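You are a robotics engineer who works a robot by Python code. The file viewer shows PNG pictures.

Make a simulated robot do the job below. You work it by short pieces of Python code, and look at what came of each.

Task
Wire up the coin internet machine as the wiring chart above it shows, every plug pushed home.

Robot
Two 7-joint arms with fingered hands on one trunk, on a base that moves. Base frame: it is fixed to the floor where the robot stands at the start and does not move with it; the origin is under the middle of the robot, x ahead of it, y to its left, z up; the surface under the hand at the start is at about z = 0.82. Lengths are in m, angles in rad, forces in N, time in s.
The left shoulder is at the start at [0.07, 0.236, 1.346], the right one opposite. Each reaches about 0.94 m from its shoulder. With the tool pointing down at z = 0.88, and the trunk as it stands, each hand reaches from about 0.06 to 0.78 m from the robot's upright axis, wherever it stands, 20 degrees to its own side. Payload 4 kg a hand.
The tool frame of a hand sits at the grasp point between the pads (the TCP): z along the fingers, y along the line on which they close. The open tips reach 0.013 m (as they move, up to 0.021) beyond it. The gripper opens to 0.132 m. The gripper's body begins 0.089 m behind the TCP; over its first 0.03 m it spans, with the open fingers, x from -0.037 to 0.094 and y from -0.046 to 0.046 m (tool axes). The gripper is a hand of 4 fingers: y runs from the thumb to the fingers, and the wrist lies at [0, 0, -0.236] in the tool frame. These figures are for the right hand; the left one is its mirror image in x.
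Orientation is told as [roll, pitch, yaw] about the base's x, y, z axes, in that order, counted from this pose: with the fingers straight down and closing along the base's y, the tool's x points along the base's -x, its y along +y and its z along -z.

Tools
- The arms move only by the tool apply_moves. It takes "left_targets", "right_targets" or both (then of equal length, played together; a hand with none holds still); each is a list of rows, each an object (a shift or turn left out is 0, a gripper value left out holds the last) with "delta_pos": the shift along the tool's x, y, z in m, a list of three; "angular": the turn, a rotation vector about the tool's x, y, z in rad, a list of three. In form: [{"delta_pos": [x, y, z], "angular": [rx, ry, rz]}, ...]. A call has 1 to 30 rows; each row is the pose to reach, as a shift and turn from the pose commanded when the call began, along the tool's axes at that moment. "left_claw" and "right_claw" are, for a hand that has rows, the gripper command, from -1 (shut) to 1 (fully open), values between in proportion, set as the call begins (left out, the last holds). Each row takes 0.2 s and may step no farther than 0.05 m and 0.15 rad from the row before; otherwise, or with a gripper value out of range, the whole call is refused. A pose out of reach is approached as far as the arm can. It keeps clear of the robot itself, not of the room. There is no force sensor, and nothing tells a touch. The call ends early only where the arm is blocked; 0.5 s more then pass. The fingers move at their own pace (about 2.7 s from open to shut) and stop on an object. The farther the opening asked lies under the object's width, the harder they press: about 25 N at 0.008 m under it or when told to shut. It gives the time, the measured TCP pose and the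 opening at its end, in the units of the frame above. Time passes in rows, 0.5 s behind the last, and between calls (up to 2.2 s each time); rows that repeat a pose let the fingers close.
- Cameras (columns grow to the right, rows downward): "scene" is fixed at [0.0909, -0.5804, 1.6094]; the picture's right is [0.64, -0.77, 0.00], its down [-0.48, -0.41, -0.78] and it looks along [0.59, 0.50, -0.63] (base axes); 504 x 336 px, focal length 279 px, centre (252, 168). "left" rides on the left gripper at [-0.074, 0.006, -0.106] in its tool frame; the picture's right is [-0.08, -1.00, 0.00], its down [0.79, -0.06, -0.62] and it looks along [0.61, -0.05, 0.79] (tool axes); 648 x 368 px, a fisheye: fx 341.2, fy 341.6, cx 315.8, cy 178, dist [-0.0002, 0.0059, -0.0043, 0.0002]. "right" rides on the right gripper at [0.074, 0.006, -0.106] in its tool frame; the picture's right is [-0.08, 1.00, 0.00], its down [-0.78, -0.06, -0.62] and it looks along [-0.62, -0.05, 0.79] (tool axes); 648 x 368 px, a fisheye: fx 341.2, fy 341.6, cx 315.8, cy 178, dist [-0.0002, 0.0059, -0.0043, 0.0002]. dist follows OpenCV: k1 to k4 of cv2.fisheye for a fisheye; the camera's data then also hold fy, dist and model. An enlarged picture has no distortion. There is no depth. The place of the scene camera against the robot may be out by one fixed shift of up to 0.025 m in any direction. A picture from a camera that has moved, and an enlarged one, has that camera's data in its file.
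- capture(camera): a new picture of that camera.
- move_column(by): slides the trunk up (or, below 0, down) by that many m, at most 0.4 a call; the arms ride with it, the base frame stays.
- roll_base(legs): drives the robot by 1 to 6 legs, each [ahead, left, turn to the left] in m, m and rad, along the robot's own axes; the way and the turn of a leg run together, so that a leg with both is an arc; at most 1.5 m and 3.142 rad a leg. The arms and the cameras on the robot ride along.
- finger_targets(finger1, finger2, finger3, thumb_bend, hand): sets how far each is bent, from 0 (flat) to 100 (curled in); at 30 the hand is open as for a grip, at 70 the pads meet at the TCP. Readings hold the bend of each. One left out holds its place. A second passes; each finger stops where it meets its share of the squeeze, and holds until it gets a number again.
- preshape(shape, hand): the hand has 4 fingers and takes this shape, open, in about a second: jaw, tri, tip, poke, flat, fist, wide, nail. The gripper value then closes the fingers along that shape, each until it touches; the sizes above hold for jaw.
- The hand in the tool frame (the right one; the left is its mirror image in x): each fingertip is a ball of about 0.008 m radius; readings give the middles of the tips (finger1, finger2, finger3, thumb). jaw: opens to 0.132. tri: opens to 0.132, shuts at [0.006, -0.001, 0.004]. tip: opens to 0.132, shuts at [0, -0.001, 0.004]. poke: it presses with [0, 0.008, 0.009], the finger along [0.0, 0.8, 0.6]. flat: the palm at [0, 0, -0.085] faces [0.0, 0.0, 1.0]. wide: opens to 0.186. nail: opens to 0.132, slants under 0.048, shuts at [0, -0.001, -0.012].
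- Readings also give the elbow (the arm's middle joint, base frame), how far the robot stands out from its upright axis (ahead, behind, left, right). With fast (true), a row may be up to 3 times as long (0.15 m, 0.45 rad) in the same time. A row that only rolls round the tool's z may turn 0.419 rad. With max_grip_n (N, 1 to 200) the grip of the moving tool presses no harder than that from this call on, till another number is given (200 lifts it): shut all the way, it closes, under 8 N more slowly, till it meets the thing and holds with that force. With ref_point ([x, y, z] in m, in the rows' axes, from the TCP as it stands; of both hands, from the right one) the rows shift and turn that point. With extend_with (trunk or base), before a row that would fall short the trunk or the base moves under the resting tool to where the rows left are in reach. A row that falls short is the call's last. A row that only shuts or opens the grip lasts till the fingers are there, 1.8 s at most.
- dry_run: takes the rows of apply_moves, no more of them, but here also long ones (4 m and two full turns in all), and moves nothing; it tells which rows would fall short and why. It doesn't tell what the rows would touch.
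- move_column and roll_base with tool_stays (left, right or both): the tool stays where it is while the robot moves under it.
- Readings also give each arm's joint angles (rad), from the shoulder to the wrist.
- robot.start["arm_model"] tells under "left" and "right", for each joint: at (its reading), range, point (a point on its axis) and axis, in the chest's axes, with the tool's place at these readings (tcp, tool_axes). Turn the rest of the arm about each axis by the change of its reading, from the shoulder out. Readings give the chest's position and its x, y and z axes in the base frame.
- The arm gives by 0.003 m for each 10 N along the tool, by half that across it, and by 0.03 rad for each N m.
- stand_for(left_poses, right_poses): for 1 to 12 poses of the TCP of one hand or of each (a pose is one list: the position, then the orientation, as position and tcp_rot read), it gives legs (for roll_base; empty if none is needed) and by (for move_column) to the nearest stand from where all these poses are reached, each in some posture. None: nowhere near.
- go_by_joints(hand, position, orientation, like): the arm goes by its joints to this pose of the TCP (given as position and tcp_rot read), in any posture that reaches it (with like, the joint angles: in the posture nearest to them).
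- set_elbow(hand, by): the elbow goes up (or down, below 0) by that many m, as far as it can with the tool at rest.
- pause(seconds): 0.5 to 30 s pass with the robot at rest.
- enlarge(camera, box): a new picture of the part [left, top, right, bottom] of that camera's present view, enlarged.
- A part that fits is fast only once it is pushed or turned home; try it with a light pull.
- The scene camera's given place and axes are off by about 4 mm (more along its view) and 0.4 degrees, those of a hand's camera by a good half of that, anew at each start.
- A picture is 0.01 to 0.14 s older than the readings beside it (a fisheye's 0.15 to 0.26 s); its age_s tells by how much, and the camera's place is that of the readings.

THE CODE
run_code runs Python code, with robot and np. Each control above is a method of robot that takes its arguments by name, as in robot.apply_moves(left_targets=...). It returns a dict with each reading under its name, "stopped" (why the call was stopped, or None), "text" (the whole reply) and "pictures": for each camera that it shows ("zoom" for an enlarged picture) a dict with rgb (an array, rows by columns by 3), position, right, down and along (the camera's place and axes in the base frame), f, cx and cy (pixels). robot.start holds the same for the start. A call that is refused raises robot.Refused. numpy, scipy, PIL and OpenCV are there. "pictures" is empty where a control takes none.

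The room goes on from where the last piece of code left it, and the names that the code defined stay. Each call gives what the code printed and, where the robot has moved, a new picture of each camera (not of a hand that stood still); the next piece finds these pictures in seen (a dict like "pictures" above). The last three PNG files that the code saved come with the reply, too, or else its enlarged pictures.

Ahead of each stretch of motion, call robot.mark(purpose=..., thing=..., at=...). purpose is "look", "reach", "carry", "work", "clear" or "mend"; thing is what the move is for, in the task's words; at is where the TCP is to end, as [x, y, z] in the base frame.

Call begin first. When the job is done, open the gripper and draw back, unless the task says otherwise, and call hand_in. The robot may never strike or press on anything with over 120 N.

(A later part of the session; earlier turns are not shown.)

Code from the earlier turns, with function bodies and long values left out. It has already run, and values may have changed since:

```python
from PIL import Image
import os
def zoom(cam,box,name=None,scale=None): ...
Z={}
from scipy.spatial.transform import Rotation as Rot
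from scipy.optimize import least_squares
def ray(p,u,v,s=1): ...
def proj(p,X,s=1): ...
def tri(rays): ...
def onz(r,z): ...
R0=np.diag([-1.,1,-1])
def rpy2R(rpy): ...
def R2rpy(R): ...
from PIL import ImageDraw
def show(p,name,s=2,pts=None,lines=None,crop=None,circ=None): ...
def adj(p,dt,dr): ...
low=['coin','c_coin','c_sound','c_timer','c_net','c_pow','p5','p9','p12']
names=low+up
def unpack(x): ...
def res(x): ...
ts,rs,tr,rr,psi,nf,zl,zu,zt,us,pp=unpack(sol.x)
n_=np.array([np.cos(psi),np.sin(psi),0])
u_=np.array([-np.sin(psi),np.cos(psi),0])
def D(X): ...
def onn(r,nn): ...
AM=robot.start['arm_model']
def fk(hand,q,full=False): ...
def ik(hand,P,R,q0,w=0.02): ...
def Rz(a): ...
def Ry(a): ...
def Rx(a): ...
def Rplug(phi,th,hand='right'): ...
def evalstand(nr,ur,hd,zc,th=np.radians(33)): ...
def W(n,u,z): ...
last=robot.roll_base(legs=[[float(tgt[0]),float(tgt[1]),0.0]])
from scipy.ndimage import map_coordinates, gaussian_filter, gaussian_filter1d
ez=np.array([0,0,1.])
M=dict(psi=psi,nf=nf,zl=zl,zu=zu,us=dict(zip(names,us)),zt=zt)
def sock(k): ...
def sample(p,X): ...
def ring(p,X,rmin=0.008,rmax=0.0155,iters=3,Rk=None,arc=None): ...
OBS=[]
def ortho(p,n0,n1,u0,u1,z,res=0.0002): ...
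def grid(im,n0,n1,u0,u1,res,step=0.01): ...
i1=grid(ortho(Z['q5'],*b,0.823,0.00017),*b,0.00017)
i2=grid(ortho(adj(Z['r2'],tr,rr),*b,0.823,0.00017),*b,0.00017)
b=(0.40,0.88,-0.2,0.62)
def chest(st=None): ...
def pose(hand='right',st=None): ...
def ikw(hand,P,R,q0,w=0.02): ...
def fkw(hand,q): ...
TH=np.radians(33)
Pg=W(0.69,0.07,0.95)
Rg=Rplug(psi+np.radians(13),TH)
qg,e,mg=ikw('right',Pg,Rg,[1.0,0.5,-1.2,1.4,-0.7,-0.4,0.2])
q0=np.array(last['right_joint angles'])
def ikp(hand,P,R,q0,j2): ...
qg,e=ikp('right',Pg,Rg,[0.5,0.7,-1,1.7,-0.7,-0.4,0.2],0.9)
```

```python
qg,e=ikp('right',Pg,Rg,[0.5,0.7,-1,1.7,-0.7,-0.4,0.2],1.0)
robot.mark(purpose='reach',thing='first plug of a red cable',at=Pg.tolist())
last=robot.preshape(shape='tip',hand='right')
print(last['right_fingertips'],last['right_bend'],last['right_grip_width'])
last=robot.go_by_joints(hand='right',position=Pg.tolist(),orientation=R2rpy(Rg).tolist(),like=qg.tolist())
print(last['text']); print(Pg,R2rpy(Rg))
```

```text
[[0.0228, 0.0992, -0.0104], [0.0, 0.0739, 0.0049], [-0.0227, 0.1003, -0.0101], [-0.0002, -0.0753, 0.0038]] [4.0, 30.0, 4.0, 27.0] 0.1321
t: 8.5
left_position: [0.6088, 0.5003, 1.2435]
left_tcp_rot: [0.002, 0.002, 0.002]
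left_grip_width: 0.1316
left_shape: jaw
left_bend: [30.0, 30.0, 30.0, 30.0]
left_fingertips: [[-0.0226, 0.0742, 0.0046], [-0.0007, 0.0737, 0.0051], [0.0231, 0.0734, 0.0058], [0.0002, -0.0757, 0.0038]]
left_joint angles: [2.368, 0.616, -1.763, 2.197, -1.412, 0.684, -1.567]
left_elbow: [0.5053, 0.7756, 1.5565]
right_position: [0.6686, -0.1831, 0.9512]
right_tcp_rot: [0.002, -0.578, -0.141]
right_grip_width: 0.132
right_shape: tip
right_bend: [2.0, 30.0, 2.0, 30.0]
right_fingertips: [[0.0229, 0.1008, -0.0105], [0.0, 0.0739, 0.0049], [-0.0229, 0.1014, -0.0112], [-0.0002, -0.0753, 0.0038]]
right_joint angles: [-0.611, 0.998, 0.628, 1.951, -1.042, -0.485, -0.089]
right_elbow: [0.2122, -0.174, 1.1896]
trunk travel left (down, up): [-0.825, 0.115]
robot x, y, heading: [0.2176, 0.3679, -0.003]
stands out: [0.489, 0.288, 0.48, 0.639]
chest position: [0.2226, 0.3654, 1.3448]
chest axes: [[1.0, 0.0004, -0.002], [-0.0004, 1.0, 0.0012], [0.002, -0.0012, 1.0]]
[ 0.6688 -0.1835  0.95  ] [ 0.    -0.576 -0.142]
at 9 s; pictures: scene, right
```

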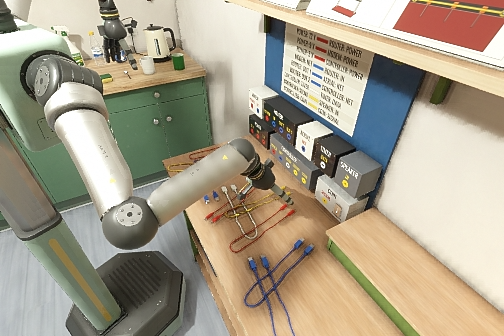

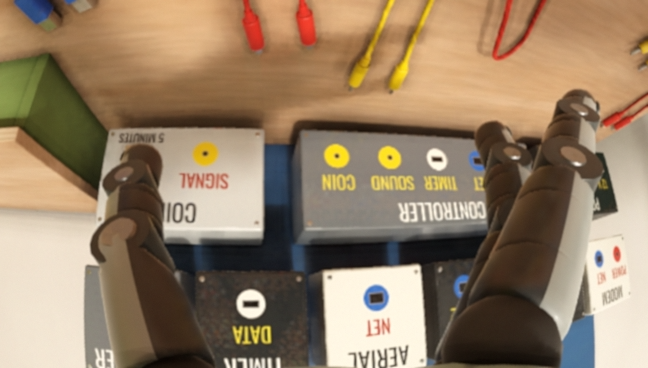

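```python
def zat(cam,X,half,name=None,s=1.5,base=None):
    base=base or CUR[cam]
    uv=proj(base,X)[0]; h,w=base['rgb'].shape[:2]
    hx=half*(1.5 if cam=='scene' else 1)
    l=int(np.clip(round(uv[0]-hx),0,w-2*hx)); t=int(np.clip(round(uv[1]-half),0,h-2*half))
    return zoom(cam,[l,t,int(l+2*hx),int(t+2*half)],name,s)
CUR=dict(seen)
Z['v1a']=zat('right',W(0.755,0.06,0.823),54,'a.png',1.5)
for k in ['coin','c_coin','c_sound','c_timer','timer','aerial','m_net','m_pow']:
    p=zat('right',sock(k),30); Z['v1'+k]=p
    o=ring(p,sock(k),0.007,0.017)
    if o:
        print(k,(D(o[0])-D(sock(k)))*1000,round(o[1]*1000,2),o[2],p['f'])
        OBS.append(('v1'+k,k,proj(p,o[0])[0],o[1]/np.linalg.norm(o[0]-p['position'])))
Image.fromarray(np.hstack([Z['v1c_coin']['rgb'],Z['v1aerial']['rgb']])).save('b.png')
print({a:b for a,b in Z['v1a'].items() if a!='rgb'})
```

```text
coin [0.     0.0794 1.7917] 12.31 120 2417.3
c_coin [-0.      1.4007  1.8778] 12.31 120 2417.3
c_sound [-0.      1.8659  1.9227] 12.3 120 2417.3
c_timer [0.     2.2466 1.9437] 12.29 120 2417.3
timer [0.     0.4566 3.484 ] 12.36 120 2417.3
aerial [-0.      1.7887  3.3305] 12.21 120 2417.3
m_net [0.     3.3912 2.9246] 12.13 120 1444.6
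m_pow [-0.      4.2143  2.7938] 12.09 120 1277.9
{'position': array([ 0.5507, -0.1613,  0.9998]), 'right': array([0.2039, 0.978 , 0.0436]), 'down': array([ 0.3072, -0.1062,  0.9457]), 'along': array([ 0.9295, -0.1795, -0.3221]), 'f': 1700.3, 'cx': 526.7, 'cy': 1001.9, 'age_s': 0.22}
at 9 s; pictures: a.png, b.png
```

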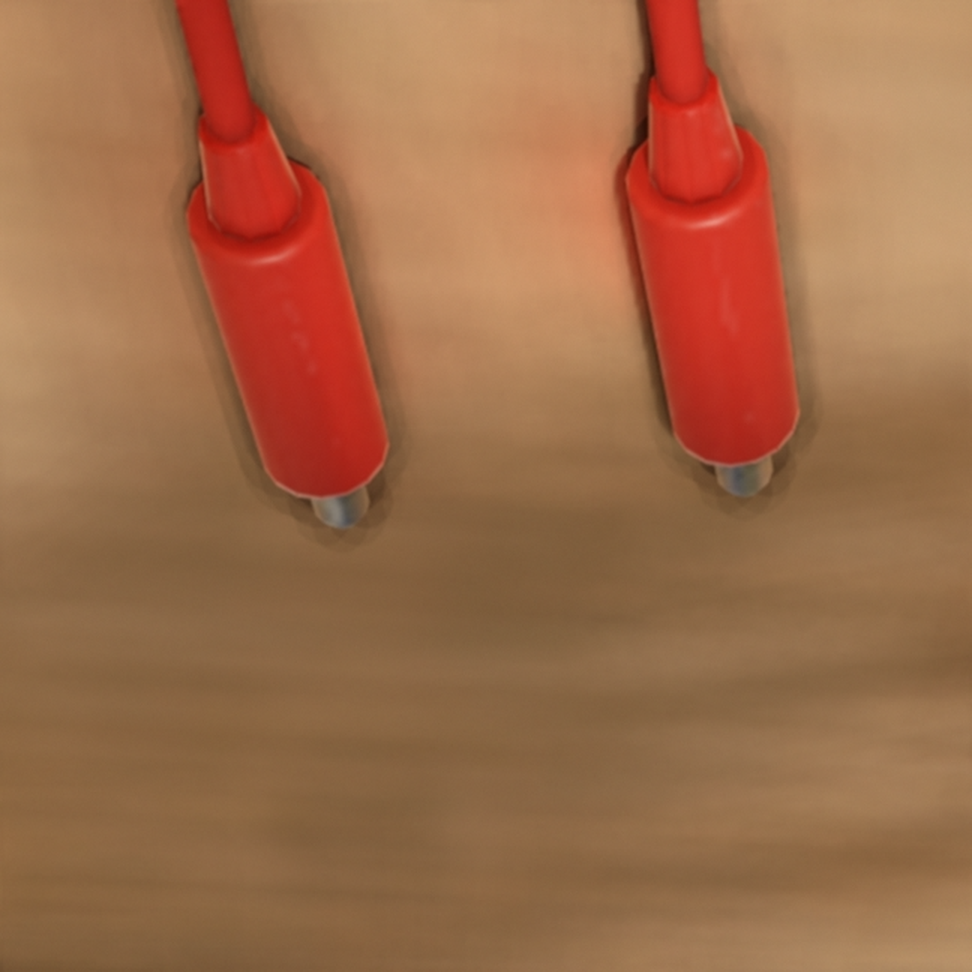

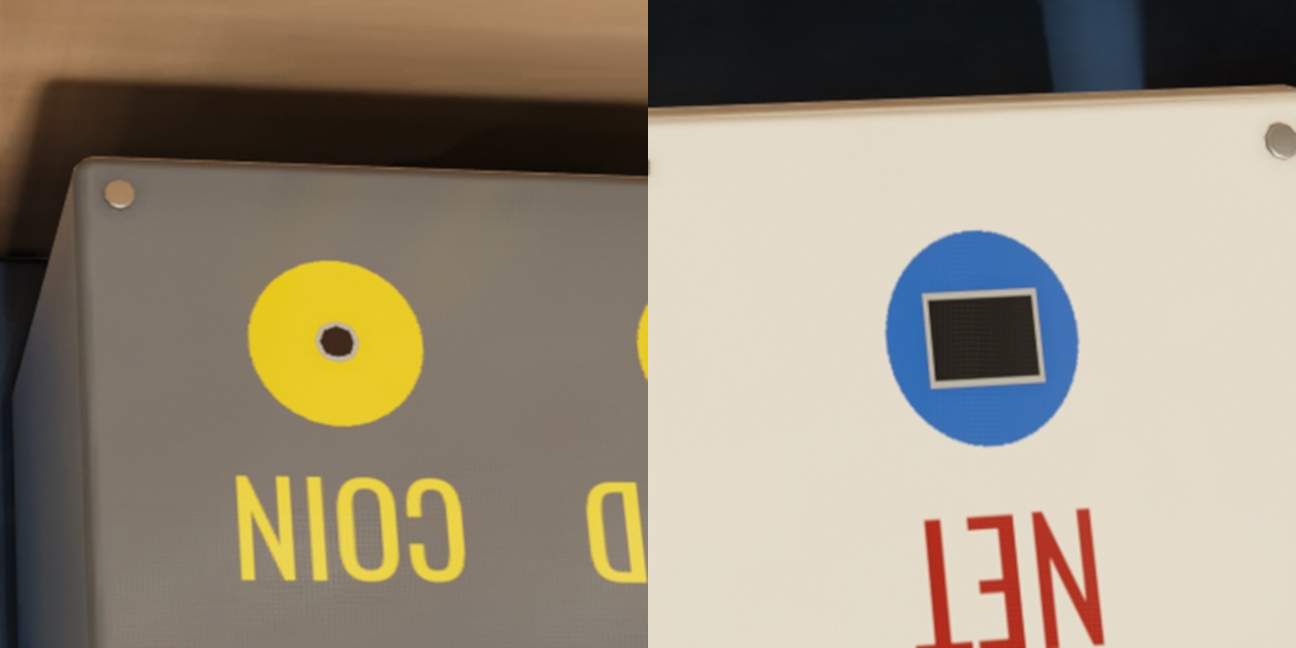

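```python
def camR(p): return np.stack([p['right'],p['down'],p['along']],1)
def vkey(p): return tuple(np.round(p['position'],4))
HE=np.zeros(6); SC=np.r_[ts,rs]
def he(p,h=None):
    h=HE if h is None else h
    Rc=camR(p); return adj(p,Rc@h[:3],Rc@h[3:])
def BA():
    global HE,SC,VN,psi,n_,u_
    views=sorted({vkey(Z[o[0]]) for o in OBS if o[0][0]!='s'})
    def f(x):
        h=x[:6]; s=x[6:12]; ps,nf,zl,zu=x[12:16]; us=x[16:34]; vn=x[34:].reshape(-1,6)
        n=np.array([np.cos(ps),np.sin(ps),0]);u=np.array([-np.sin(ps),np.cos(ps),0])
        out=[h[:3]/0.002,h[3:]/0.004,s[:3]/0.015,s[3:]/0.007,(vn[:,:3]/0.0008).ravel(),(vn[:,3:]/0.002).ravel()]
        for key,k,uv,sz in OBS:
            p=Z[key]
            if key[0]=='s': q=adj(p,s[:3],s[3:])
            else:
                v=vn[views.index(vkey(p))]; q=adj(he(p,h),v[:3],v[3:])
            X=n*nf+u*us[names.index(k)]+ez*(zl if k in low else zu)
            d=np.linalg.norm(X-q['position'])
            out.append((proj(q,X)[0]-uv)*d/p['f']/0.00015)
        return np.concatenate(out)
    x0=np.r_[HE,SC,M['psi'],M['nf'],M['zl'],M['zu'],[M['us'][k] for k in names],np.zeros(6*len(views))]
    s=least_squares(f,x0,loss='soft_l1',x_scale=0.001); x=s.x
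    HE=x[:6]; SC=x[6:12]; M.update(psi=x[12],nf=x[13],zl=x[14],zu=x[15],us=dict(zip(names,x[16:34]))); VN=dict(zip(views,x[34:].reshape(-1,6)))
    psi=M['psi']; n_=np.array([np.cos(psi),np.sin(psi),0]);u_=np.array([-np.sin(psi),np.cos(psi),0])
    C=np.linalg.inv(s.jac.T@s.jac); sd=np.sqrt(np.diag(C))
    print('cost',round(s.cost,1),len(OBS),'HE',HE*1000,'sd',sd[:6]*1000,'\nSC',SC*1000,'\nM',x[12:16],sd[12:16]*1000)
    print({k:round(float(v),4) for k,v in M['us'].items()})
    for v in views: print(v,VN[v]*1000)
def cal(p,vn=True):
    if abs(p['position'][0]-0.0909)<1e-3 and abs(p['position'][2]-1.6094)<1e-3: return adj(p,SC[:3],SC[3:])
    q=he(p); v=VN.get(vkey(p))
    return adj(q,v[:3],v[3:]) if (vn and v is not None) else q
BA()
```

```text
cost 5.3 53 HE [-0.0685 -2.646  -0.8037  2.7051  1.3656  1.9554] sd [1.9771 2.1595 1.7344 1.6067 1.9348 1.8501] 
SC [ 0.6483 12.3264 -6.8873 -0.7345 -0.798  -0.0453] 
M [-0.3726  0.8658  0.8709  1.0065] [2.4983 1.8809 2.3469 2.1233]
{'coin': 0.0008, 'c_coin': 0.1263, 'c_sound': 0.1815, 'c_timer': 0.2367, 'c_net': 0.2921, 'c_pow': 0.3473, 'p5': 0.4375, 'p9': 0.4927, 'p12': 0.5479, 'spk': -0.0645, 'timer': 0.044, 'aerial': 0.1544, 'out2': 0.2492, 'out1': 0.3046, 'r_in': 0.3597, 'r_pow': 0.4149, 'm_net': 0.4952, 'm_pow': 0.5504}
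(np.float64(0.3625), np.float64(-0.207), np.float64(1.3376)) [ 0.2822  0.6865 -0.0359  0.3767 -0.9231  0.0302]
(np.float64(0.5507), np.float64(-0.1613), np.float64(0.9998)) [ 0.262  -0.3881 -0.6305 -0.1979  1.2835 -0.3141]
(np.float64(0.5842), np.float64(0.162), np.float64(1.3376)) [-0.6775 -0.2053  0.7545  0.6973  0.3195 -0.1074]
at 9 s; pictures: none, as the robot has not moved
```

```python
def sphere_sil(p,C,r,n=60):
    v=C-p['position']; d=np.linalg.norm(v); v=v/d
    a=np.cross(v,p['down']); a/=np.linalg.norm(a); b=np.cross(v,a)
    t=np.linspace(0,2*np.pi,n); rr_=r*np.sqrt(1-(r/d)**2)
    return C-v*r*r/d+rr_*(np.cos(t)[:,None]*a+np.sin(t)[:,None]*b)
def toolpose_from_pic(p):
    return pose('right')
P,R=pose()
print('cam in tool',R.T@(Z['v1a']['position']-P), R.T@camR(Z['v1a']))
tp=np.array(last['right_fingertips'])@R.T+P
ims=[]
for i,k in [(3,'th'),(1,'f2'),(0,'f1')]:
    Z['v1'+k]=zat('right',tp[i],45)
    ims.append(np.array(show(Z['v1'+k],'x.png',0.7,[tp[i]],[sphere_sil(Z['v1'+k],t,0.008) for t in tp])))
os.remove('x.png')
Image.fromarray(np.hstack(ims)).save('a.png')
```

```text
cam in tool [ 0.0738  0.0052 -0.1061] [[-0.0778 -0.7839 -0.6159]
 [ 0.9969 -0.0607 -0.0487]
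 [ 0.0007 -0.6179  0.7863]]
at 9 s; pictures: a.png
```

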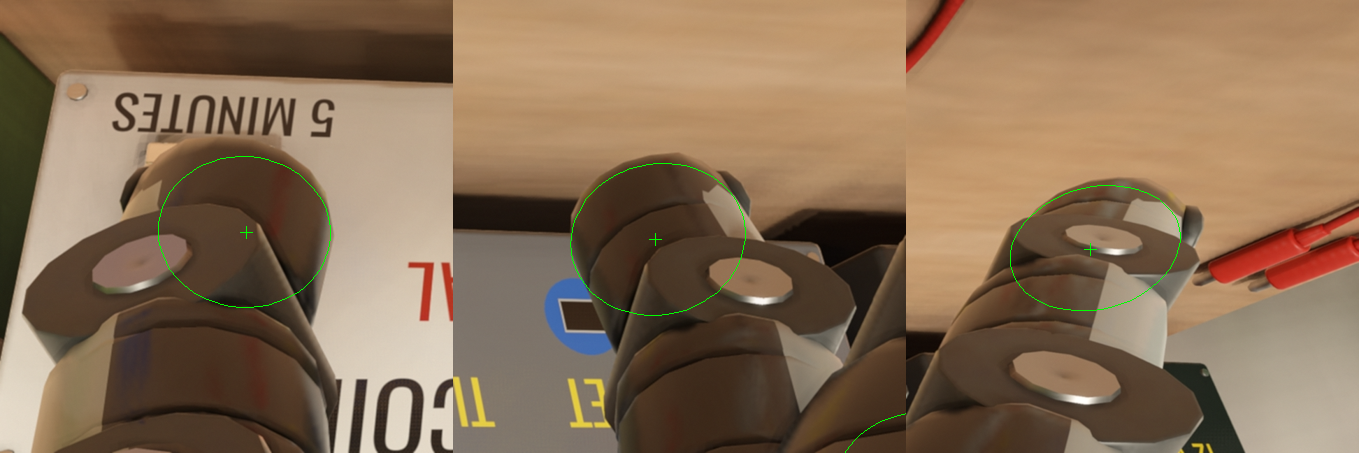

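```python
FOBS=[('v1th',tp[3],np.array([235.5,224])/0.7),('v1f2',tp[1],np.array([204,231])/0.7),('v1f1',tp[0],np.array([187,243])/0.7)]
def BA():
    global HE,SC,VN,psi,n_,u_
    views=sorted({vkey(Z[o[0]]) for o in OBS if o[0][0]!='s'})
    def f(x):
        h=x[:6]; s=x[6:12]; ps,nf,zl,zu=x[12:16]; us=x[16:34]; vn=x[34:].reshape(-1,6)
        n=np.array([np.cos(ps),np.sin(ps),0]);u=np.array([-np.sin(ps),np.cos(ps),0])
        out=[h[:3]/0.002,h[3:]/0.004,s[:3]/0.015,s[3:]/0.007,(vn[:,:3]/0.0008).ravel(),(vn[:,3:]/0.002).ravel()]
        for key,X,uv in FOBS:
            q=he(Z[key],h); out.append((proj(q,X)[0]-uv)*0.13/q['f']/0.0008)
        for key,k,uv,sz in OBS:
            p=Z[key]
            if key[0]=='s': q=adj(p,s[:3],s[3:])
            else:
                v=vn[views.index(vkey(p))]; q=adj(he(p,h),v[:3],v[3:])
            X=n*nf+u*us[names.index(k)]+ez*(zl if k in low else zu)
            d=np.linalg.norm(X-q['position'])
            out.append((proj(q,X)[0]-uv)*d/p['f']/0.00015)
        return np.concatenate(out)
    x0=np.r_[HE,SC,M['psi'],M['nf'],M['zl'],M['zu'],[M['us'][k] for k in names],np.zeros(6*len(views))]
    s=least_squares(f,x0,loss='soft_l1',x_scale=0.001); x=s.x
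    HE=x[:6]; SC=x[6:12]; M.update(psi=x[12],nf=x[13],zl=x[14],zu=x[15],us=dict(zip(names,x[16:34]))); VN=dict(zip(views,x[34:].reshape(-1,6)))
    psi=M['psi']; n_=np.array([np.cos(psi),np.sin(psi),0]);u_=np.array([-np.sin(psi),np.cos(psi),0])
    C=np.linalg.inv(s.jac.T@s.jac); sd=np.sqrt(np.diag(C))
    print('cost',round(s.cost,1),len(OBS),'HE',HE*1000,'sd',sd[:6]*1000,'\nSC',SC*1000,'\nM',x[12:16],sd[12:16]*1000)
    for v in views: print(np.array(v),VN[v]*1000)
BA()
# ---- plug models: frame x = axis (forward), origin = centre of the body's front face
def cyl(x0,x1,r0,r1=None,n=48):
    r1=r0 if r1 is None else r1; t=np.linspace(0,2*np.pi,n,endpoint=False)
    return np.vstack([np.c_[np.full(n,x0),r0*np.cos(t),r0*np.sin(t)],np.c_[np.full(n,x1),r1*np.cos(t),r1*np.sin(t)]])
def box(x0,x1,w,h): return np.array([[x,y,z] for x in (x0,x1) for y in (-w/2,w/2) for z in (-h/2,h/2)])
def rcyl(L,r,c=0.0008): return np.vstack([cyl(-L+c,-c,r),cyl(-L,0,r-c)])
def rbox(L,w,h,c=0.0007): return np.vstack([box(-L,0,w-2*c,h-2*c),box(-L+c,-c,w,h-2*c),box(-L+c,-c,w-2*c,h)])
def pin(L,r):
    a=np.linspace(0,np.pi/2,6); return np.vstack([cyl(0,0,r)]+[cyl(L-r+r*np.sin(t),L-r+r*np.sin(t),max(r*np.cos(t),1e-5),n=24) for t in a])
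PM={'red':dict(L=0.028,w=0.012,h=0.012,pl=0.010,pw=0.0055),'yellow':dict(L=0.028,w=0.011,h=0.011,pl=0.014,pw=0.0035)}
def parts(kind,m=None):
    m=m or PM[kind]
    if kind in('red','yellow'): return [rcyl(m['L'],m['w']/2),pin(m['pl'],m['pw']/2)]
    return [rbox(m['L'],m['w'],m['h']),box(0,m['pl'],m['pw'],m['ph'])]
def colorness(S,kind):
    r,g,b=S[...,0],S[...,1],S[...,2]; s=r+g+b+20
    if kind=='red': return np.clip((r-g-1.0*np.abs(g-b))/s/0.35,0,1)
    if kind=='yellow': return np.clip((g-b-0.8*np.abs(r-g))/s/0.22,0,1)
    if kind=='blue': return np.clip((b-r)/s/0.3+0.3,0,1)
    if kind=='white': return np.clip((b/(r+1)-0.55)/0.3,0,1)*np.clip(b/120,0,1)
from scipy.spatial import ConvexHull
def plugR(yaw,pitch,roll=0): return Rz(yaw)@Ry(-pitch)@Rx(roll)
def hull_samples(p,V,F,Rp,step=5):
    uv=proj(p,V@Rp.T+F); hv=ConvexHull(uv).vertices; out=[]; acc=0
    for a,b in zip(hv,np.roll(hv,-1)):
        d=uv[b]-uv[a]; L=np.linalg.norm(d); nrm=np.array([d[1],-d[0]])/max(L,1e-9)
        t=acc
        while t<L: out.append((a,b,t/L,nrm[0],nrm[1])); t+=step
        acc=t-L
    return np.array(out)
def edges(p,kind,V,F,Rp,win):
    hs=hull_samples(p,V,F,Rp); a=hs[:,0].astype(int); b=hs[:,1].astype(int); t=hs[:,2:3]; nr=hs[:,3:5]
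    uvs=proj(p,V@Rp.T+F); uv=uvs[a]*(1-t)+uvs[b]*t
    ss=np.arange(-win-6,win+6.01,0.5); Q=uv[:,None,:]+nr[:,None,:]*ss[None,:,None]
    im=p['rgb'].astype(float)
    S=np.stack([map_coordinates(im[...,c],[Q[...,1],Q[...,0]],order=1,cval=np.nan) for c in range(3)],-1)
    C=colorness(S,kind); good=~np.isnan(C).any(1); C=np.nan_to_num(C); S=np.nan_to_num(S)
    step_=C[:,:-16]-C[:,16:]; sc_=ss[8:-8]
    G=np.linalg.norm(gaussian_filter1d(S,1.5,axis=1,order=1),axis=2)[:,8:-8]
    score=np.where(step_>0.3,step_*G,0)*np.exp(-0.5*(sc_/win)**2)
    j=score.argmax(1); ok=good&(score.max(1)>0)&(j>0)&(j<len(sc_)-1)
    E=uv+nr*sc_[j][:,None]
    return a[ok],b[ok],t[ok],nr[ok],E[ok]
def fitplug(ps,kind,F,ang,prior,free=(),wins=(25,12,6,4),verbose=True,drop=None):
    """prior: sigmas for x,y,z,yaw,pitch,roll about the start value"""
    m=dict(PM[kind]); x0=np.r_[F,ang,[m[k] for k in free]]; x=x0.copy(); sg=np.r_[prior,[0.002]*len(free)]
    for win in wins:
        m.update(zip(free,x[6:])); V=parts(kind,m)[0]
        ED=[edges(p,kind,V,x[:3],plugR(*x[3:6]),win) for p in ps]
        if drop is not None:
            ED=[tuple(e[~drop(E[4])] for e in E) for E in ED]
        def f(x):
            mm=dict(m); mm.update(zip(free,x[6:])); Vw=parts(kind,mm)[0]@plugR(*x[3:6]).T+x[:3]; out=[]
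            for p,(a,b,t,nr,E) in zip(ps,ED):
                uvs=proj(p,Vw); r=((uvs[a]*(1-t)+uvs[b]*t-E)*nr).sum(1)/max(1.0,win/5)
                out.append(np.sign(r)*np.sqrt(np.log1p(r**2))*0.5)
            return np.concatenate(out+[(x-x0)/sg])
        s=least_squares(f,x,x_scale=np.r_[[0.001]*3,[0.03]*3,[0.001]*len(free)]); x=s.x
    m.update(zip(free,x[6:])); sd=np.sqrt(np.diag(np.linalg.inv(s.jac.T@s.jac)))
    if verbose: print(kind,'F',D(x[:3]),'yaw,pitch,roll deg',np.degrees(x[3:6]-[psi,0,0]).round(2),{k:round(m[k]*1000,2) for k in free},'sd',(sd[:3]*1000).round(2),np.degrees(sd[3:6]).round(2),'n',[len(e[0]) for e in ED],'cost',round(s.cost,1))
    return dict(kind=kind,F=x[:3],ang=x[3:6],R=plugR(*x[3:6]),m=m,E=[e[4] for e in ED])
def outline(p,pg):
    L=[]
    for V in parts(pg['kind'],pg.get('m')):
        X=V@pg['R'].T+pg['F']; hv=ConvexHull(proj(p,X)).vertices; L.append(X[np.r_[hv,hv[0]]])
    return L
def showfit(p,pgs,name=None,s=1.5,extra=None,E=None,flip=True):
    im=Image.fromarray(p['rgb']); im=im.resize((int(im.width*s),int(im.height*s)),Image.BICUBIC); d=ImageDraw.Draw(im)
    for L in sum([outline(p,g) for g in pgs],[])+(extra or []):
        d.line([tuple(x) for x in proj(p,np.array(L),s)],fill=(0,255,0))
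    if E is not None:
        for u,v in (E+0.5)*s-0.5: d.ellipse([u-1,v-1,u+1,v+1],fill=(0,255,255))
    if flip and p['rgb'].shape[0]!=336: im=im.rotate(180)
    if name: im.save(name)
    return im
ps=[cal(Z[k]) for k in ['v1a','q5','r2','c2']]
g1=fitplug(ps,'red',W(0.760,0.083,0.823),[psi+0.23,0,0],[0.005,0.005,0.005,0.2,0.01,0.001],free=('L','w'))
g2=fitplug(ps,'red',W(0.769,0.045,0.823),[psi+0.2,0,0],[0.005,0.005,0.005,0.2,0.01,0.001],free=('L','w'))
showfit(ps[0],[g1,g2],'a.png',1.5,E=g1['E'][0])
```

```text
cost 7.6 53 HE [0.2443 0.7745 0.9025 2.5157 1.2347 2.1113] sd [0.6082 0.5067 0.648  1.6234 1.9611 1.842 ] 
SC [ 4.5125 13.2316 -6.3881 -0.7272 -0.8459 -0.3716] 
M [-0.3729  0.8683  0.8728  1.0081] [2.5526 1.6952 1.9326 1.5405]
[ 0.3625 -0.207   1.3376] [ 0.066   0.7047  0.1177  0.5094 -0.851   0.1047]
[ 0.5507 -0.1613  0.9998] [ 0.8297 -0.0399 -1.5932 -0.1121  1.9089 -0.315 ]
[0.5842 0.162  1.3376] [-1.1357 -0.6779  0.9625  0.6262  0.4809 -0.3296]
red F [0.7627 0.0861 0.8242] yaw,pitch,roll deg [16.81  0.   -0.  ] {'L': np.float64(28.59), 'w': np.float64(12.53)} sd [0.48 0.14 0.44] [0.31 0.55 0.06] n [108, 31, 17, 20] cost 19.0
red F [0.7707 0.0482 0.8253] yaw,pitch,roll deg [11.45  0.08 -0.  ] {'L': np.float64(28.73), 'w': np.float64(11.99)} sd [0.37 0.16 0.36] [0.25 0.55 0.06] n [107, 32, 17, 20] cost 7.8
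at 9 s; pictures: a.png
```

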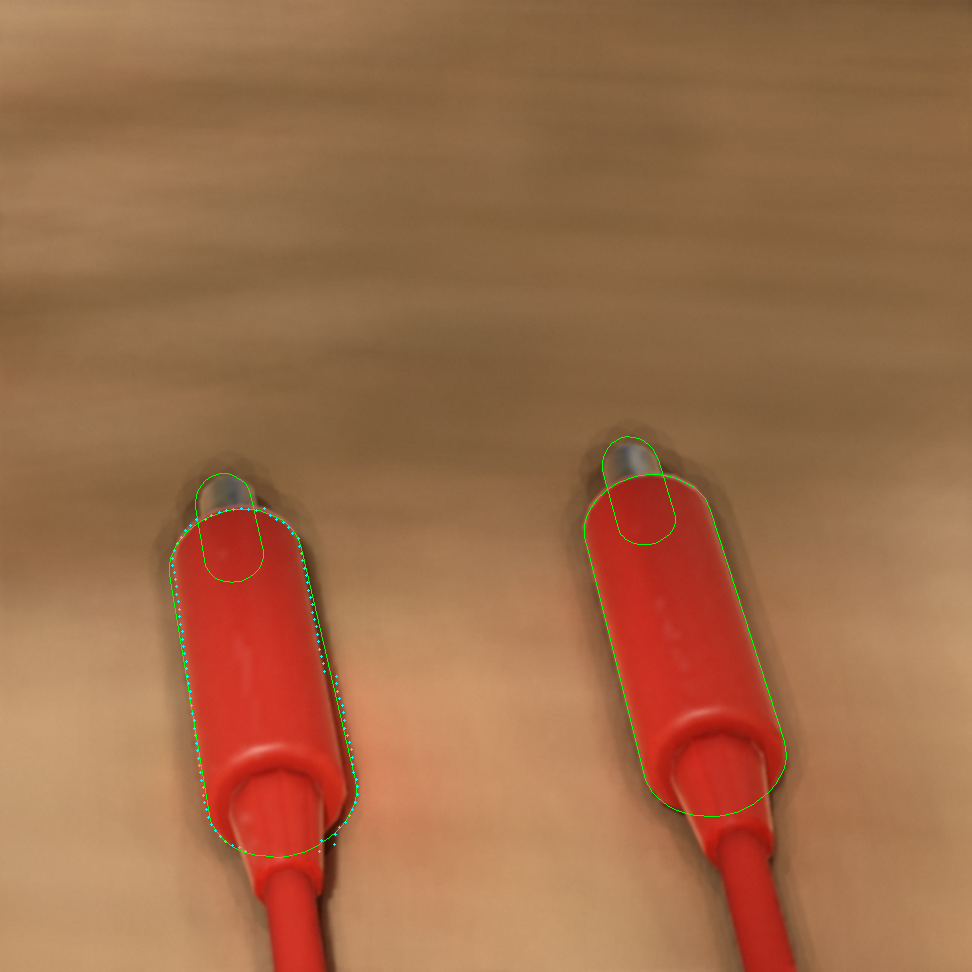

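```python
def colorness(S,kind):
    r,g,b=S[...,0],S[...,1],S[...,2]; s=r+g+b+20
    if kind=='red': return np.clip(((r-g-1.0*np.abs(g-b))/s-0.2)/0.15,0,1)
    if kind=='yellow': return np.clip(((g-b-0.8*np.abs(r-g))/s-0.06)/0.14,0,1)
    if kind=='blue': return np.clip((b-r)/s/0.3+0.1,0,1)
    if kind=='white': return np.clip((b/(r+1)-0.6)/0.2,0,1)*np.clip(b/120,0,1)
PM['red'].update(L=0.0285,w=0.012,h=0.012,pl=0.0095)
g1=fitplug(ps,'red',g1['F'],g1['ang'],[0.005,0.005,0.005,0.2,0.01,0.001],free=('L','w'))
g2=fitplug(ps,'red',g2['F'],g2['ang'],[0.005,0.005,0.005,0.2,0.01,0.001],free=('L','w'))
from scipy.interpolate import PchipInterpolator
def v2R(v): return Rz(v[3])@Rx(v[5])@Ry(-v[4])@R0
def R2v(P,R,near=None):
    a=Rot.from_matrix(R@R0.T).as_euler('ZXY'); y=a[0]
    if near is not None: y=y+2*np.pi*np.round((near-y)/(2*np.pi))
    return np.r_[P,y,-a[2],a[1]]
CMD=R2v(Pg,Rg)
def rows_for(vs):
    P0,Rc=CMD[:3],v2R(CMD)
    return [dict(delta_pos=(Rc.T@(v[:3]-P0)).tolist(),angular=Rot.from_matrix(Rc.T@v2R(v)).as_rotvec().tolist()) for v in vs]
def plan(way,step=0.035,astep=0.11,end=0.25):
    V=np.array([CMD]+[np.array(w,float) for w in way])
    seg=np.array([max(np.linalg.norm(b[:3]-a[:3])/step,np.linalg.norm(b[3:]-a[3:])/astep,1e-3) for a,b in zip(V[:-1],V[1:])])
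    sp=PchipInterpolator(np.r_[0,np.cumsum(seg)],V); s=np.linspace(0,seg.sum(),2000); Q=sp(s)
    dl=np.maximum(np.linalg.norm(np.diff(Q[:,:3],axis=0),axis=1)/step,np.linalg.norm(np.diff(Q[:,3:],axis=0),axis=1)/astep)
    l=np.r_[0,np.cumsum(dl)]; lm=(l[1:]+l[:-1])/2
    vel=np.minimum(1,np.minimum(np.sqrt(0.3**2+0.7*lm),np.sqrt(end**2*0.3+0.5*(l[-1]-lm))))
    t=np.r_[0,np.cumsum(dl/vel)]; N=max(1,int(np.ceil(t[-1])))
    return [sp(np.interp(t[-1]*(i+1)/N,t,s)) for i in range(N)]
def line(a,b,n): return [a+(b-a)*(i+1)/n for i in range(n)]
def status():
    P,R=pose(); e=P-CMD[:3]
    print('t',last['t'],'stopped',last['stopped'],'TCP',D(P),'err mm',(D(e)*1000).round(1),'rot err',Rot.from_matrix(R@v2R(CMD).T).as_rotvec().round(3),'grip',last['right_grip_width'],'q',np.round(last['right_joint angles'],2))
def run(vs,claw=None,grip=None,quiet=False):
    global last,CMD,CUR
    for i in range(0,len(vs),30):
        ch=vs[i:i+30]; kw={}
        if claw is not None and i==0: kw['right_claw']=float(claw)
        if grip is not None and i==0: kw['max_grip_n']=grip
        last=robot.apply_moves(right_targets=rows_for(ch),**kw)
        if last['stopped'] or 'short' in last['text']:
            print(last['text']); CMD=R2v(*pose(),near=CMD[3]); break
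        CMD=np.array(ch[-1])
    CUR.update(last['pictures'])
    if not quiet: status()
def dry(vs):
    k=max(1,int(np.ceil(len(vs)/30))); vv=vs[k-1::k]
    r=robot.dry_run(right_targets=rows_for(vv)); print(r['text'])
def claw_for(w): return 2*w/0.132-1
def tipz(w): return 0.013-(w/2+0.008-0.041)**2/(2*0.072)
def grasp_pose(g,back,w,zt,clear=0.0,th=None):
    th=TH if th is None else th
    a=g['R'][:,0]; yaw=np.arctan2(a[1],a[0]); yaw+=2*np.pi*np.round((CMD[3]-yaw)/(2*np.pi))
    v=np.r_[0,0,0,yaw,th,0]; R=v2R(v)
    C=g['F']-a*back; C[2]=zt+0.0083+clear
    v[:3]=C-R@np.array([0,-0.0003,tipz(w)]); return v
ZT=0.8195
gp=grasp_pose(g1,0.020,0.012,ZT)
hv=gp.copy(); hv[2]+=0.022
vs=plan([hv],step=0.014); print(len(vs)); dry(vs)
robot.mark(purpose='reach',thing='first plug of a red cable',at=gp[:3].tolist())
run(vs,claw=claw_for(0.022))
print(last['right_fingertips'],last['right_bend'])
```

```text
red F [0.7622 0.0859 0.8251] yaw,pitch,roll deg [15.37  0.01 -0.  ] {'L': np.float64(28.74), 'w': np.float64(11.88)} sd [0.42 0.11 0.4 ] [0.24 0.55 0.06] n [108, 32, 18, 19] cost 15.2
red F [0.7706 0.0483 0.8254] yaw,pitch,roll deg [11.58  0.13  0.  ] {'L': np.float64(28.72), 'w': np.float64(11.74)} sd [0.36 0.16 0.35] [0.26 0.55 0.06] n [108, 32, 17, 20] cost 9.5
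10
every row is in reach
right fingertips at the last pose, as now bent (base frame): [[0.702, -0.092, 0.853], [0.727, -0.122, 0.852], [0.741, -0.096, 0.878], [0.711, -0.271, 0.853]]
t 11.0 stopped None TCP [0.7389 0.0796 0.8562] err mm [ 0.3 -0.1 -0.3] rot err [-0.001  0.001  0.   ] grip 0.0264 q [-0.32  0.99  0.21  1.63 -0.79 -0.45 -0.35]
[[0.0228, 0.0989, -0.0094], [0.0004, 0.0141, 0.004], [-0.0234, 0.1005, -0.0102], [0.0009, -0.0237, 0.0037]] [3.0, 67.0, 3.0, 60.0]
at 11 s; pictures: scene, right
```

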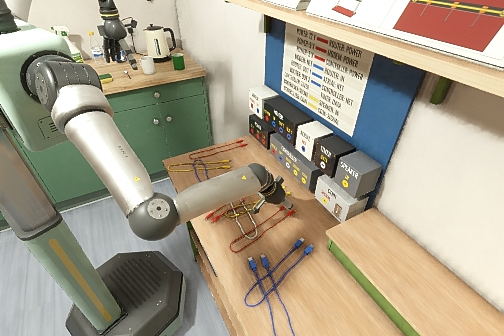

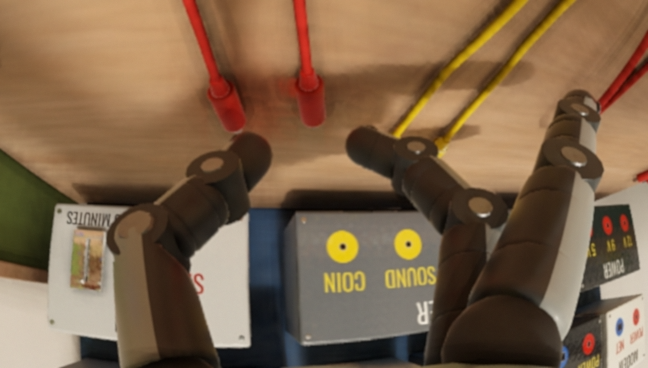

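```python
r=robot.capture(camera='right'); print(r['text'], r.keys())
CUR['right']=r['pictures']['right']
P,R=pose()
Z['v2a']=zat('right',W(0.755,0.08,0.835),72)
p=cal(Z['v2a'])
g1b=fitplug([p],'red',g1['F'],g1['ang'],[0.005,0.005,0.005,0.2,0.01,0.001])
g2b=fitplug([p],'red',g2['F'],g2['ang'],[0.005,0.005,0.005,0.2,0.01,0.001])
showfit(p,[g1b,g2b],'a.png',1.5,E=g1b['E'][0])
for k in ['c_coin','c_sound']:
    q=zat('right',sock(k),30); Z['v2'+k]=q; q=cal(q)
    o=ring(q,sock(k),0.007,0.017)
    if o:
        print(k,(D(o[0])-D(sock(k)))*1000,round(o[1]*1000,2),o[2],q['f'])
        OBS.append(('v2'+k,k,proj(q,o[0])[0],o[1]/np.linalg.norm(o[0]-q['position'])))
zat('scene',W(0.74,0.08,0.86),24,'b.png',2)
print(robot.dry_run(right_targets=[dict(delta_pos=[0,0,0])])['text'])
```

```text
taken dict_keys(['stopped', 'text', 'taken', 'pictures'])
red F [0.764  0.0852 0.8248] yaw,pitch,roll deg [14.56  0.35 -0.  ] {} sd [0.75 0.16 0.39] [0.25 0.44 0.06] n [101] cost 9.6
red F [0.7711 0.0474 0.8258] yaw,pitch,roll deg [13.3   0.14 -0.  ] {} sd [3.33 1.31 1.89] [0.53 0.57 0.06] n [43] cost 2.4
c_coin [ 0.     -1.0741  0.4265] 12.12 120 2417.3
c_sound [ 0.     -1.1475  0.4173] 12.12 120 2417.3
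every row is in reach
right fingertips at the last pose, as now bent (base frame): [[0.703, -0.093, 0.852], [0.72, -0.181, 0.853], [0.741, -0.097, 0.877], [0.716, -0.219, 0.854]]
at 11 s; pictures: scene, a.png, b.png
```

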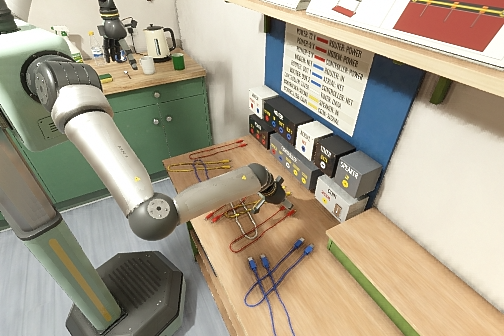

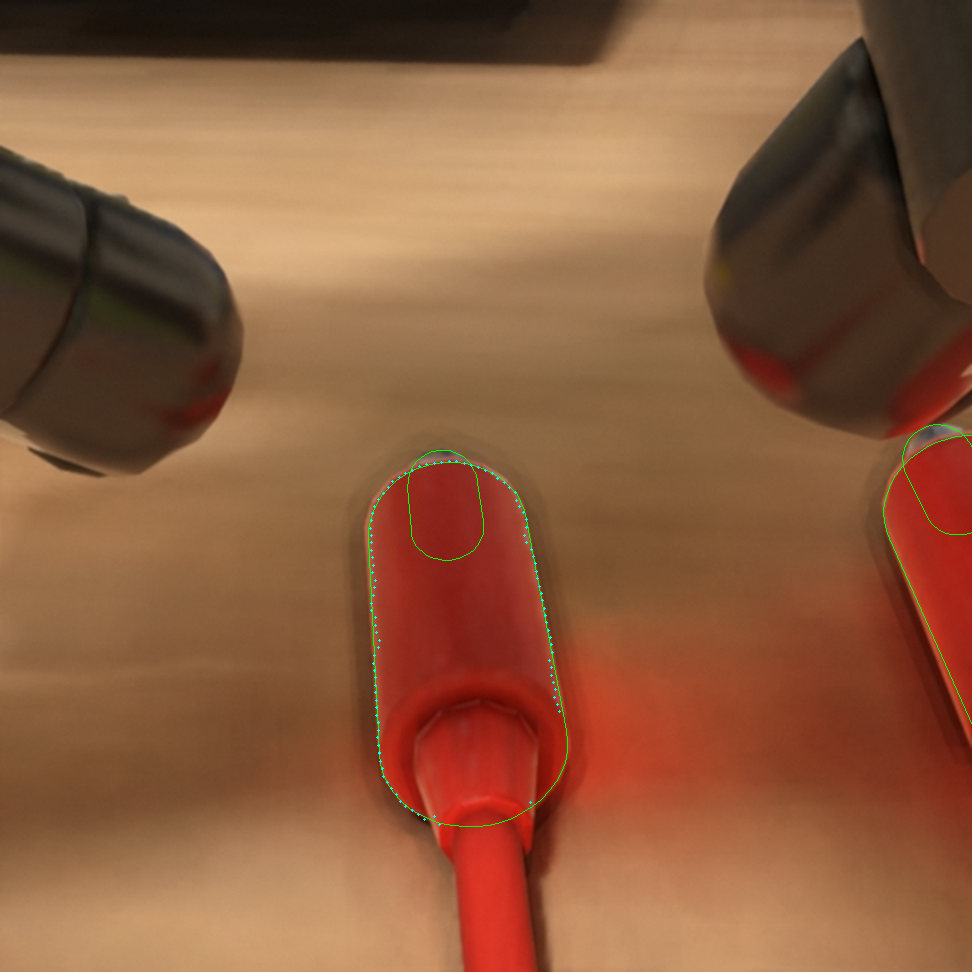

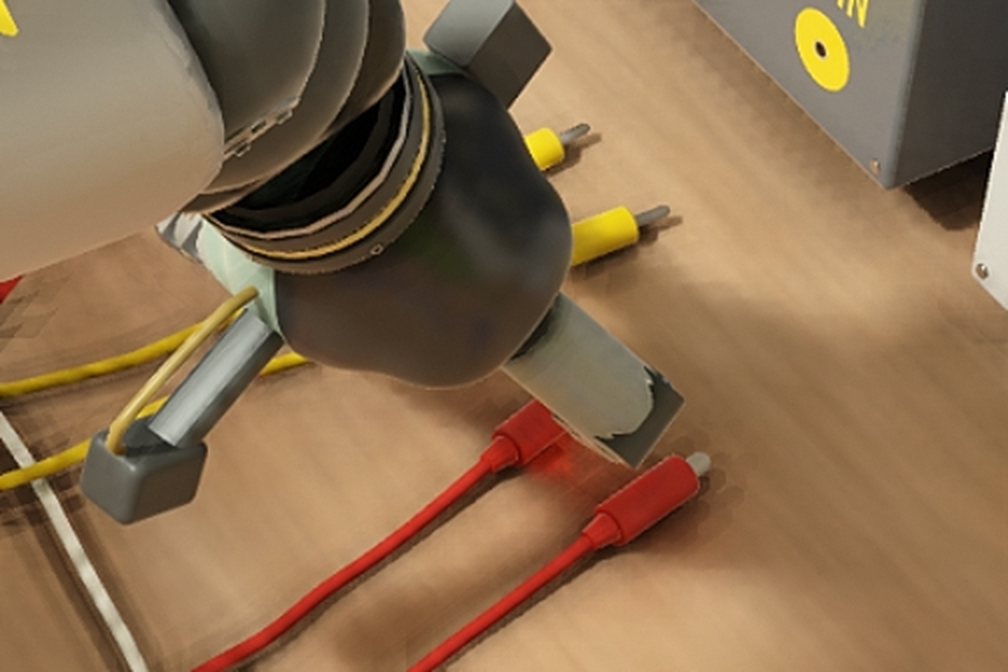

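```python
Z['v2f']=zat('right',P,110)
p=cal(Z['v2f']); tp2=np.array(last['right_fingertips'])@R.T+P
showfit(p,[g1b],'a.png',1.6,extra=[sphere_sil(p,tp2[1],0.008),sphere_sil(p,tp2[3],0.0092),sphere_sil(p,P,0.001)])
print(p['age_s'],p['f'],CUR['right']['age_s'])
print(open('now.json').read()[:1500])
```

```text
0.197 919.8 0.197
{"scene": "pics/053_scene", "right": "pics/053_right", "left": "pics/053_left"}
at 11 s; pictures: a.png
```

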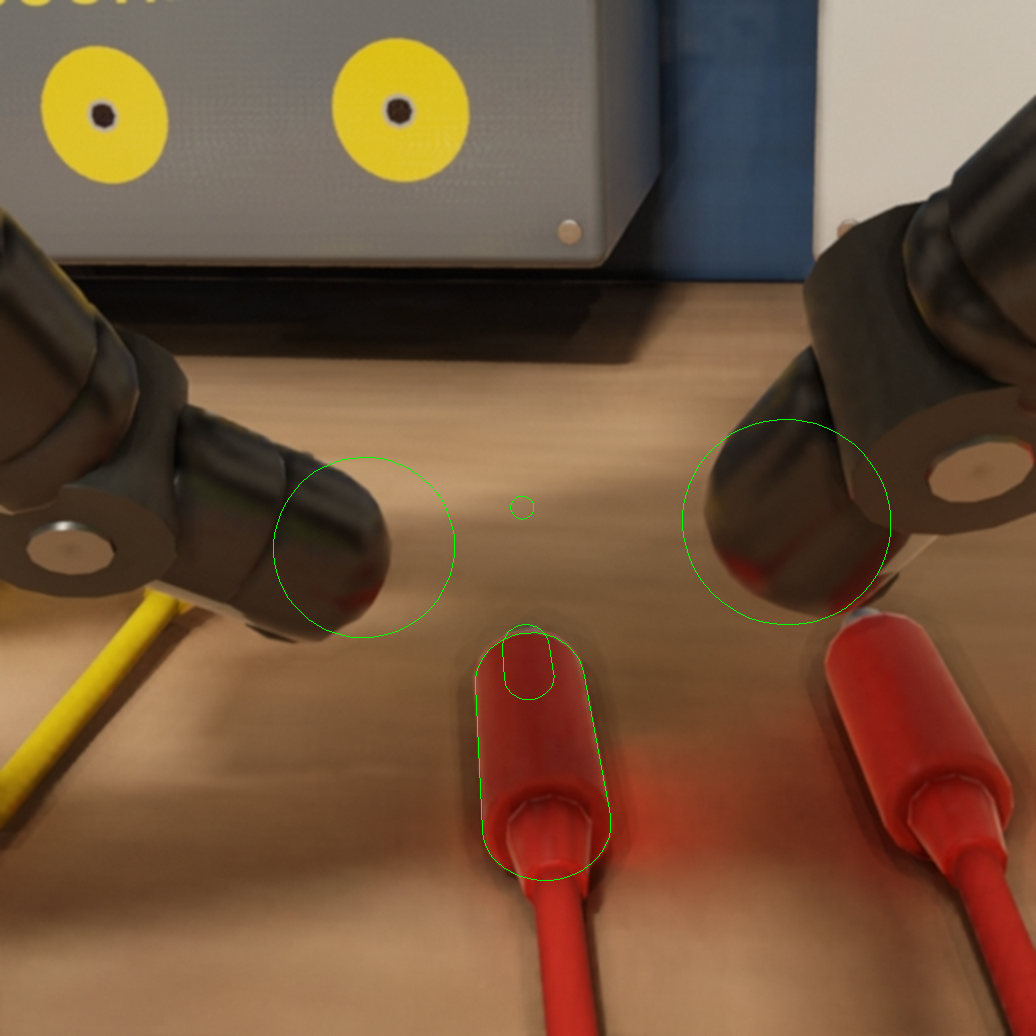

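```python
def unflip(p,u,v,s):
    h,w=p['rgb'].shape[:2]; return (int(w*s)-1-u+0.5)/s-0.5,(int(h*s)-1-v+0.5)/s-0.5
def ontoolx(p,uv,x):
    o,d=ray(p,*uv); o=R.T@(o-P); d=R.T@d; return o+d*(x-o[0])/d[0]
for nm,uv,x in [('th axle',(980,470),0.0115),('th disc low',(930,533),0.0105),('th disc in',(848,485),0.0105),('th tip',(805,512),0),('th nail',(885,595),0.003),('f axle',(70,548),0.010),('f disc low',(95,597),0.009),('f disc in',(177,545),0.009),('f tip',(298,548),0),('f nail',(265,635),0.003)]:
    print(nm,ontoolx(p,unflip(p,*uv,1.6),x))
c=cal(CUR['right'])
for nm,uv,x in [('th PIP',(129,229),0.0125),('f PIP',(481,208),0.011),('f1 DIP',(583,107),0.033),('f1 PIP',(574,159),0.034)]:
    print(nm,ontoolx(c,uv,x))
for g in (g1b,g2b): print('plug in tool',R.T@(g['F']-P))
```

```text
th axle [ 0.0115 -0.0333 -0.0178]
th disc low [ 0.0105 -0.032  -0.008 ]
th disc in [ 0.0105 -0.0239 -0.0155]
th tip [ 0.     -0.0258  0.0038]
th nail [ 0.003  -0.0346  0.0145]
f axle [ 0.01    0.0349 -0.0132]
f disc low [ 0.009   0.0351 -0.0044]
f disc in [ 0.009   0.0273 -0.0112]
f tip [0.     0.02   0.0042]
f nail [0.003  0.0241 0.0139]
th PIP [ 0.0125 -0.0518 -0.0478]
f PIP [ 0.011   0.0457 -0.0454]
f1 DIP [ 0.033   0.0862 -0.0287]
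f1 PIP [ 0.034   0.0605 -0.0564]
plug in tool [-0.0045 -0.0012  0.0403]
plug in tool [-0.0023 -0.0396  0.0378]
at 11 s; pictures: none, as the robot has not moved
```

```python
def grasp_pose(g,back,zt,dz=0.0125,th=None):
    th=TH if th is None else th
    a=g['R'][:,0]; yaw=np.arctan2(a[1],a[0]); yaw+=2*np.pi*np.round((CMD[3]-yaw)/(2*np.pi))
    v=np.r_[0,0,0,yaw,th,0]; R=v2R(v)
    v[:3]=g['F']-a*back-R@np.array([0,-0.0003,0.0042]); v[2]=zt+dz; return v
ZT=0.819
gp=grasp_pose(g1b,0.020,ZT)
vs=plan([gp],step=0.008)+[gp]; print(len(vs))
run(vs)
print(last['right_fingertips'],last['right_bend'])
def look(name='a.png',half=72,s=1.4,pg=None,tips=True):
    P,R=pose(); p=cal(zat('right',P+R@np.array([0,0,0.006]),half))
    return p
P,R=pose(); tp2=np.array(last['right_fingertips'])@R.T+P
p=look(); Z['v3']=p
g1c=fitplug([p],'red',g1b['F'],g1b['ang'],[0.005,0.005,0.005,0.2,0.01,0.001])
showfit(p,[g1c],'a.png',1.5,extra=[sphere_sil(p,tp2[1],0.008),sphere_sil(p,tp2[3],0.0092)],E=g1c['E'][0])
print('in tool',R.T@(g1c['F']-P))
```

```text
7
t 12.7 stopped None TCP [0.7437 0.0809 0.8341] err mm [1.4 1.1 2.6] rot err [-0.006 -0.004  0.   ] grip 0.0218 q [-0.28  0.96  0.15  1.57 -0.73 -0.45 -0.41]
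[[0.0228, 0.0989, -0.0094], [-0.0001, 0.0184, 0.0053], [-0.0234, 0.1005, -0.0102], [0.0, -0.0197, 0.0032]] [3.0, 64.0, 3.0, 63.0]
red F [0.7719 0.0873 0.8231] yaw,pitch,roll deg [14.77  0.34 -0.  ] {} sd [0.84 0.16 0.32] [0.27 0.43 0.06] n [84] cost 12.1
in tool [-0.0181 -0.0009  0.025 ]
at 13 s; pictures: scene, right, a.png
```

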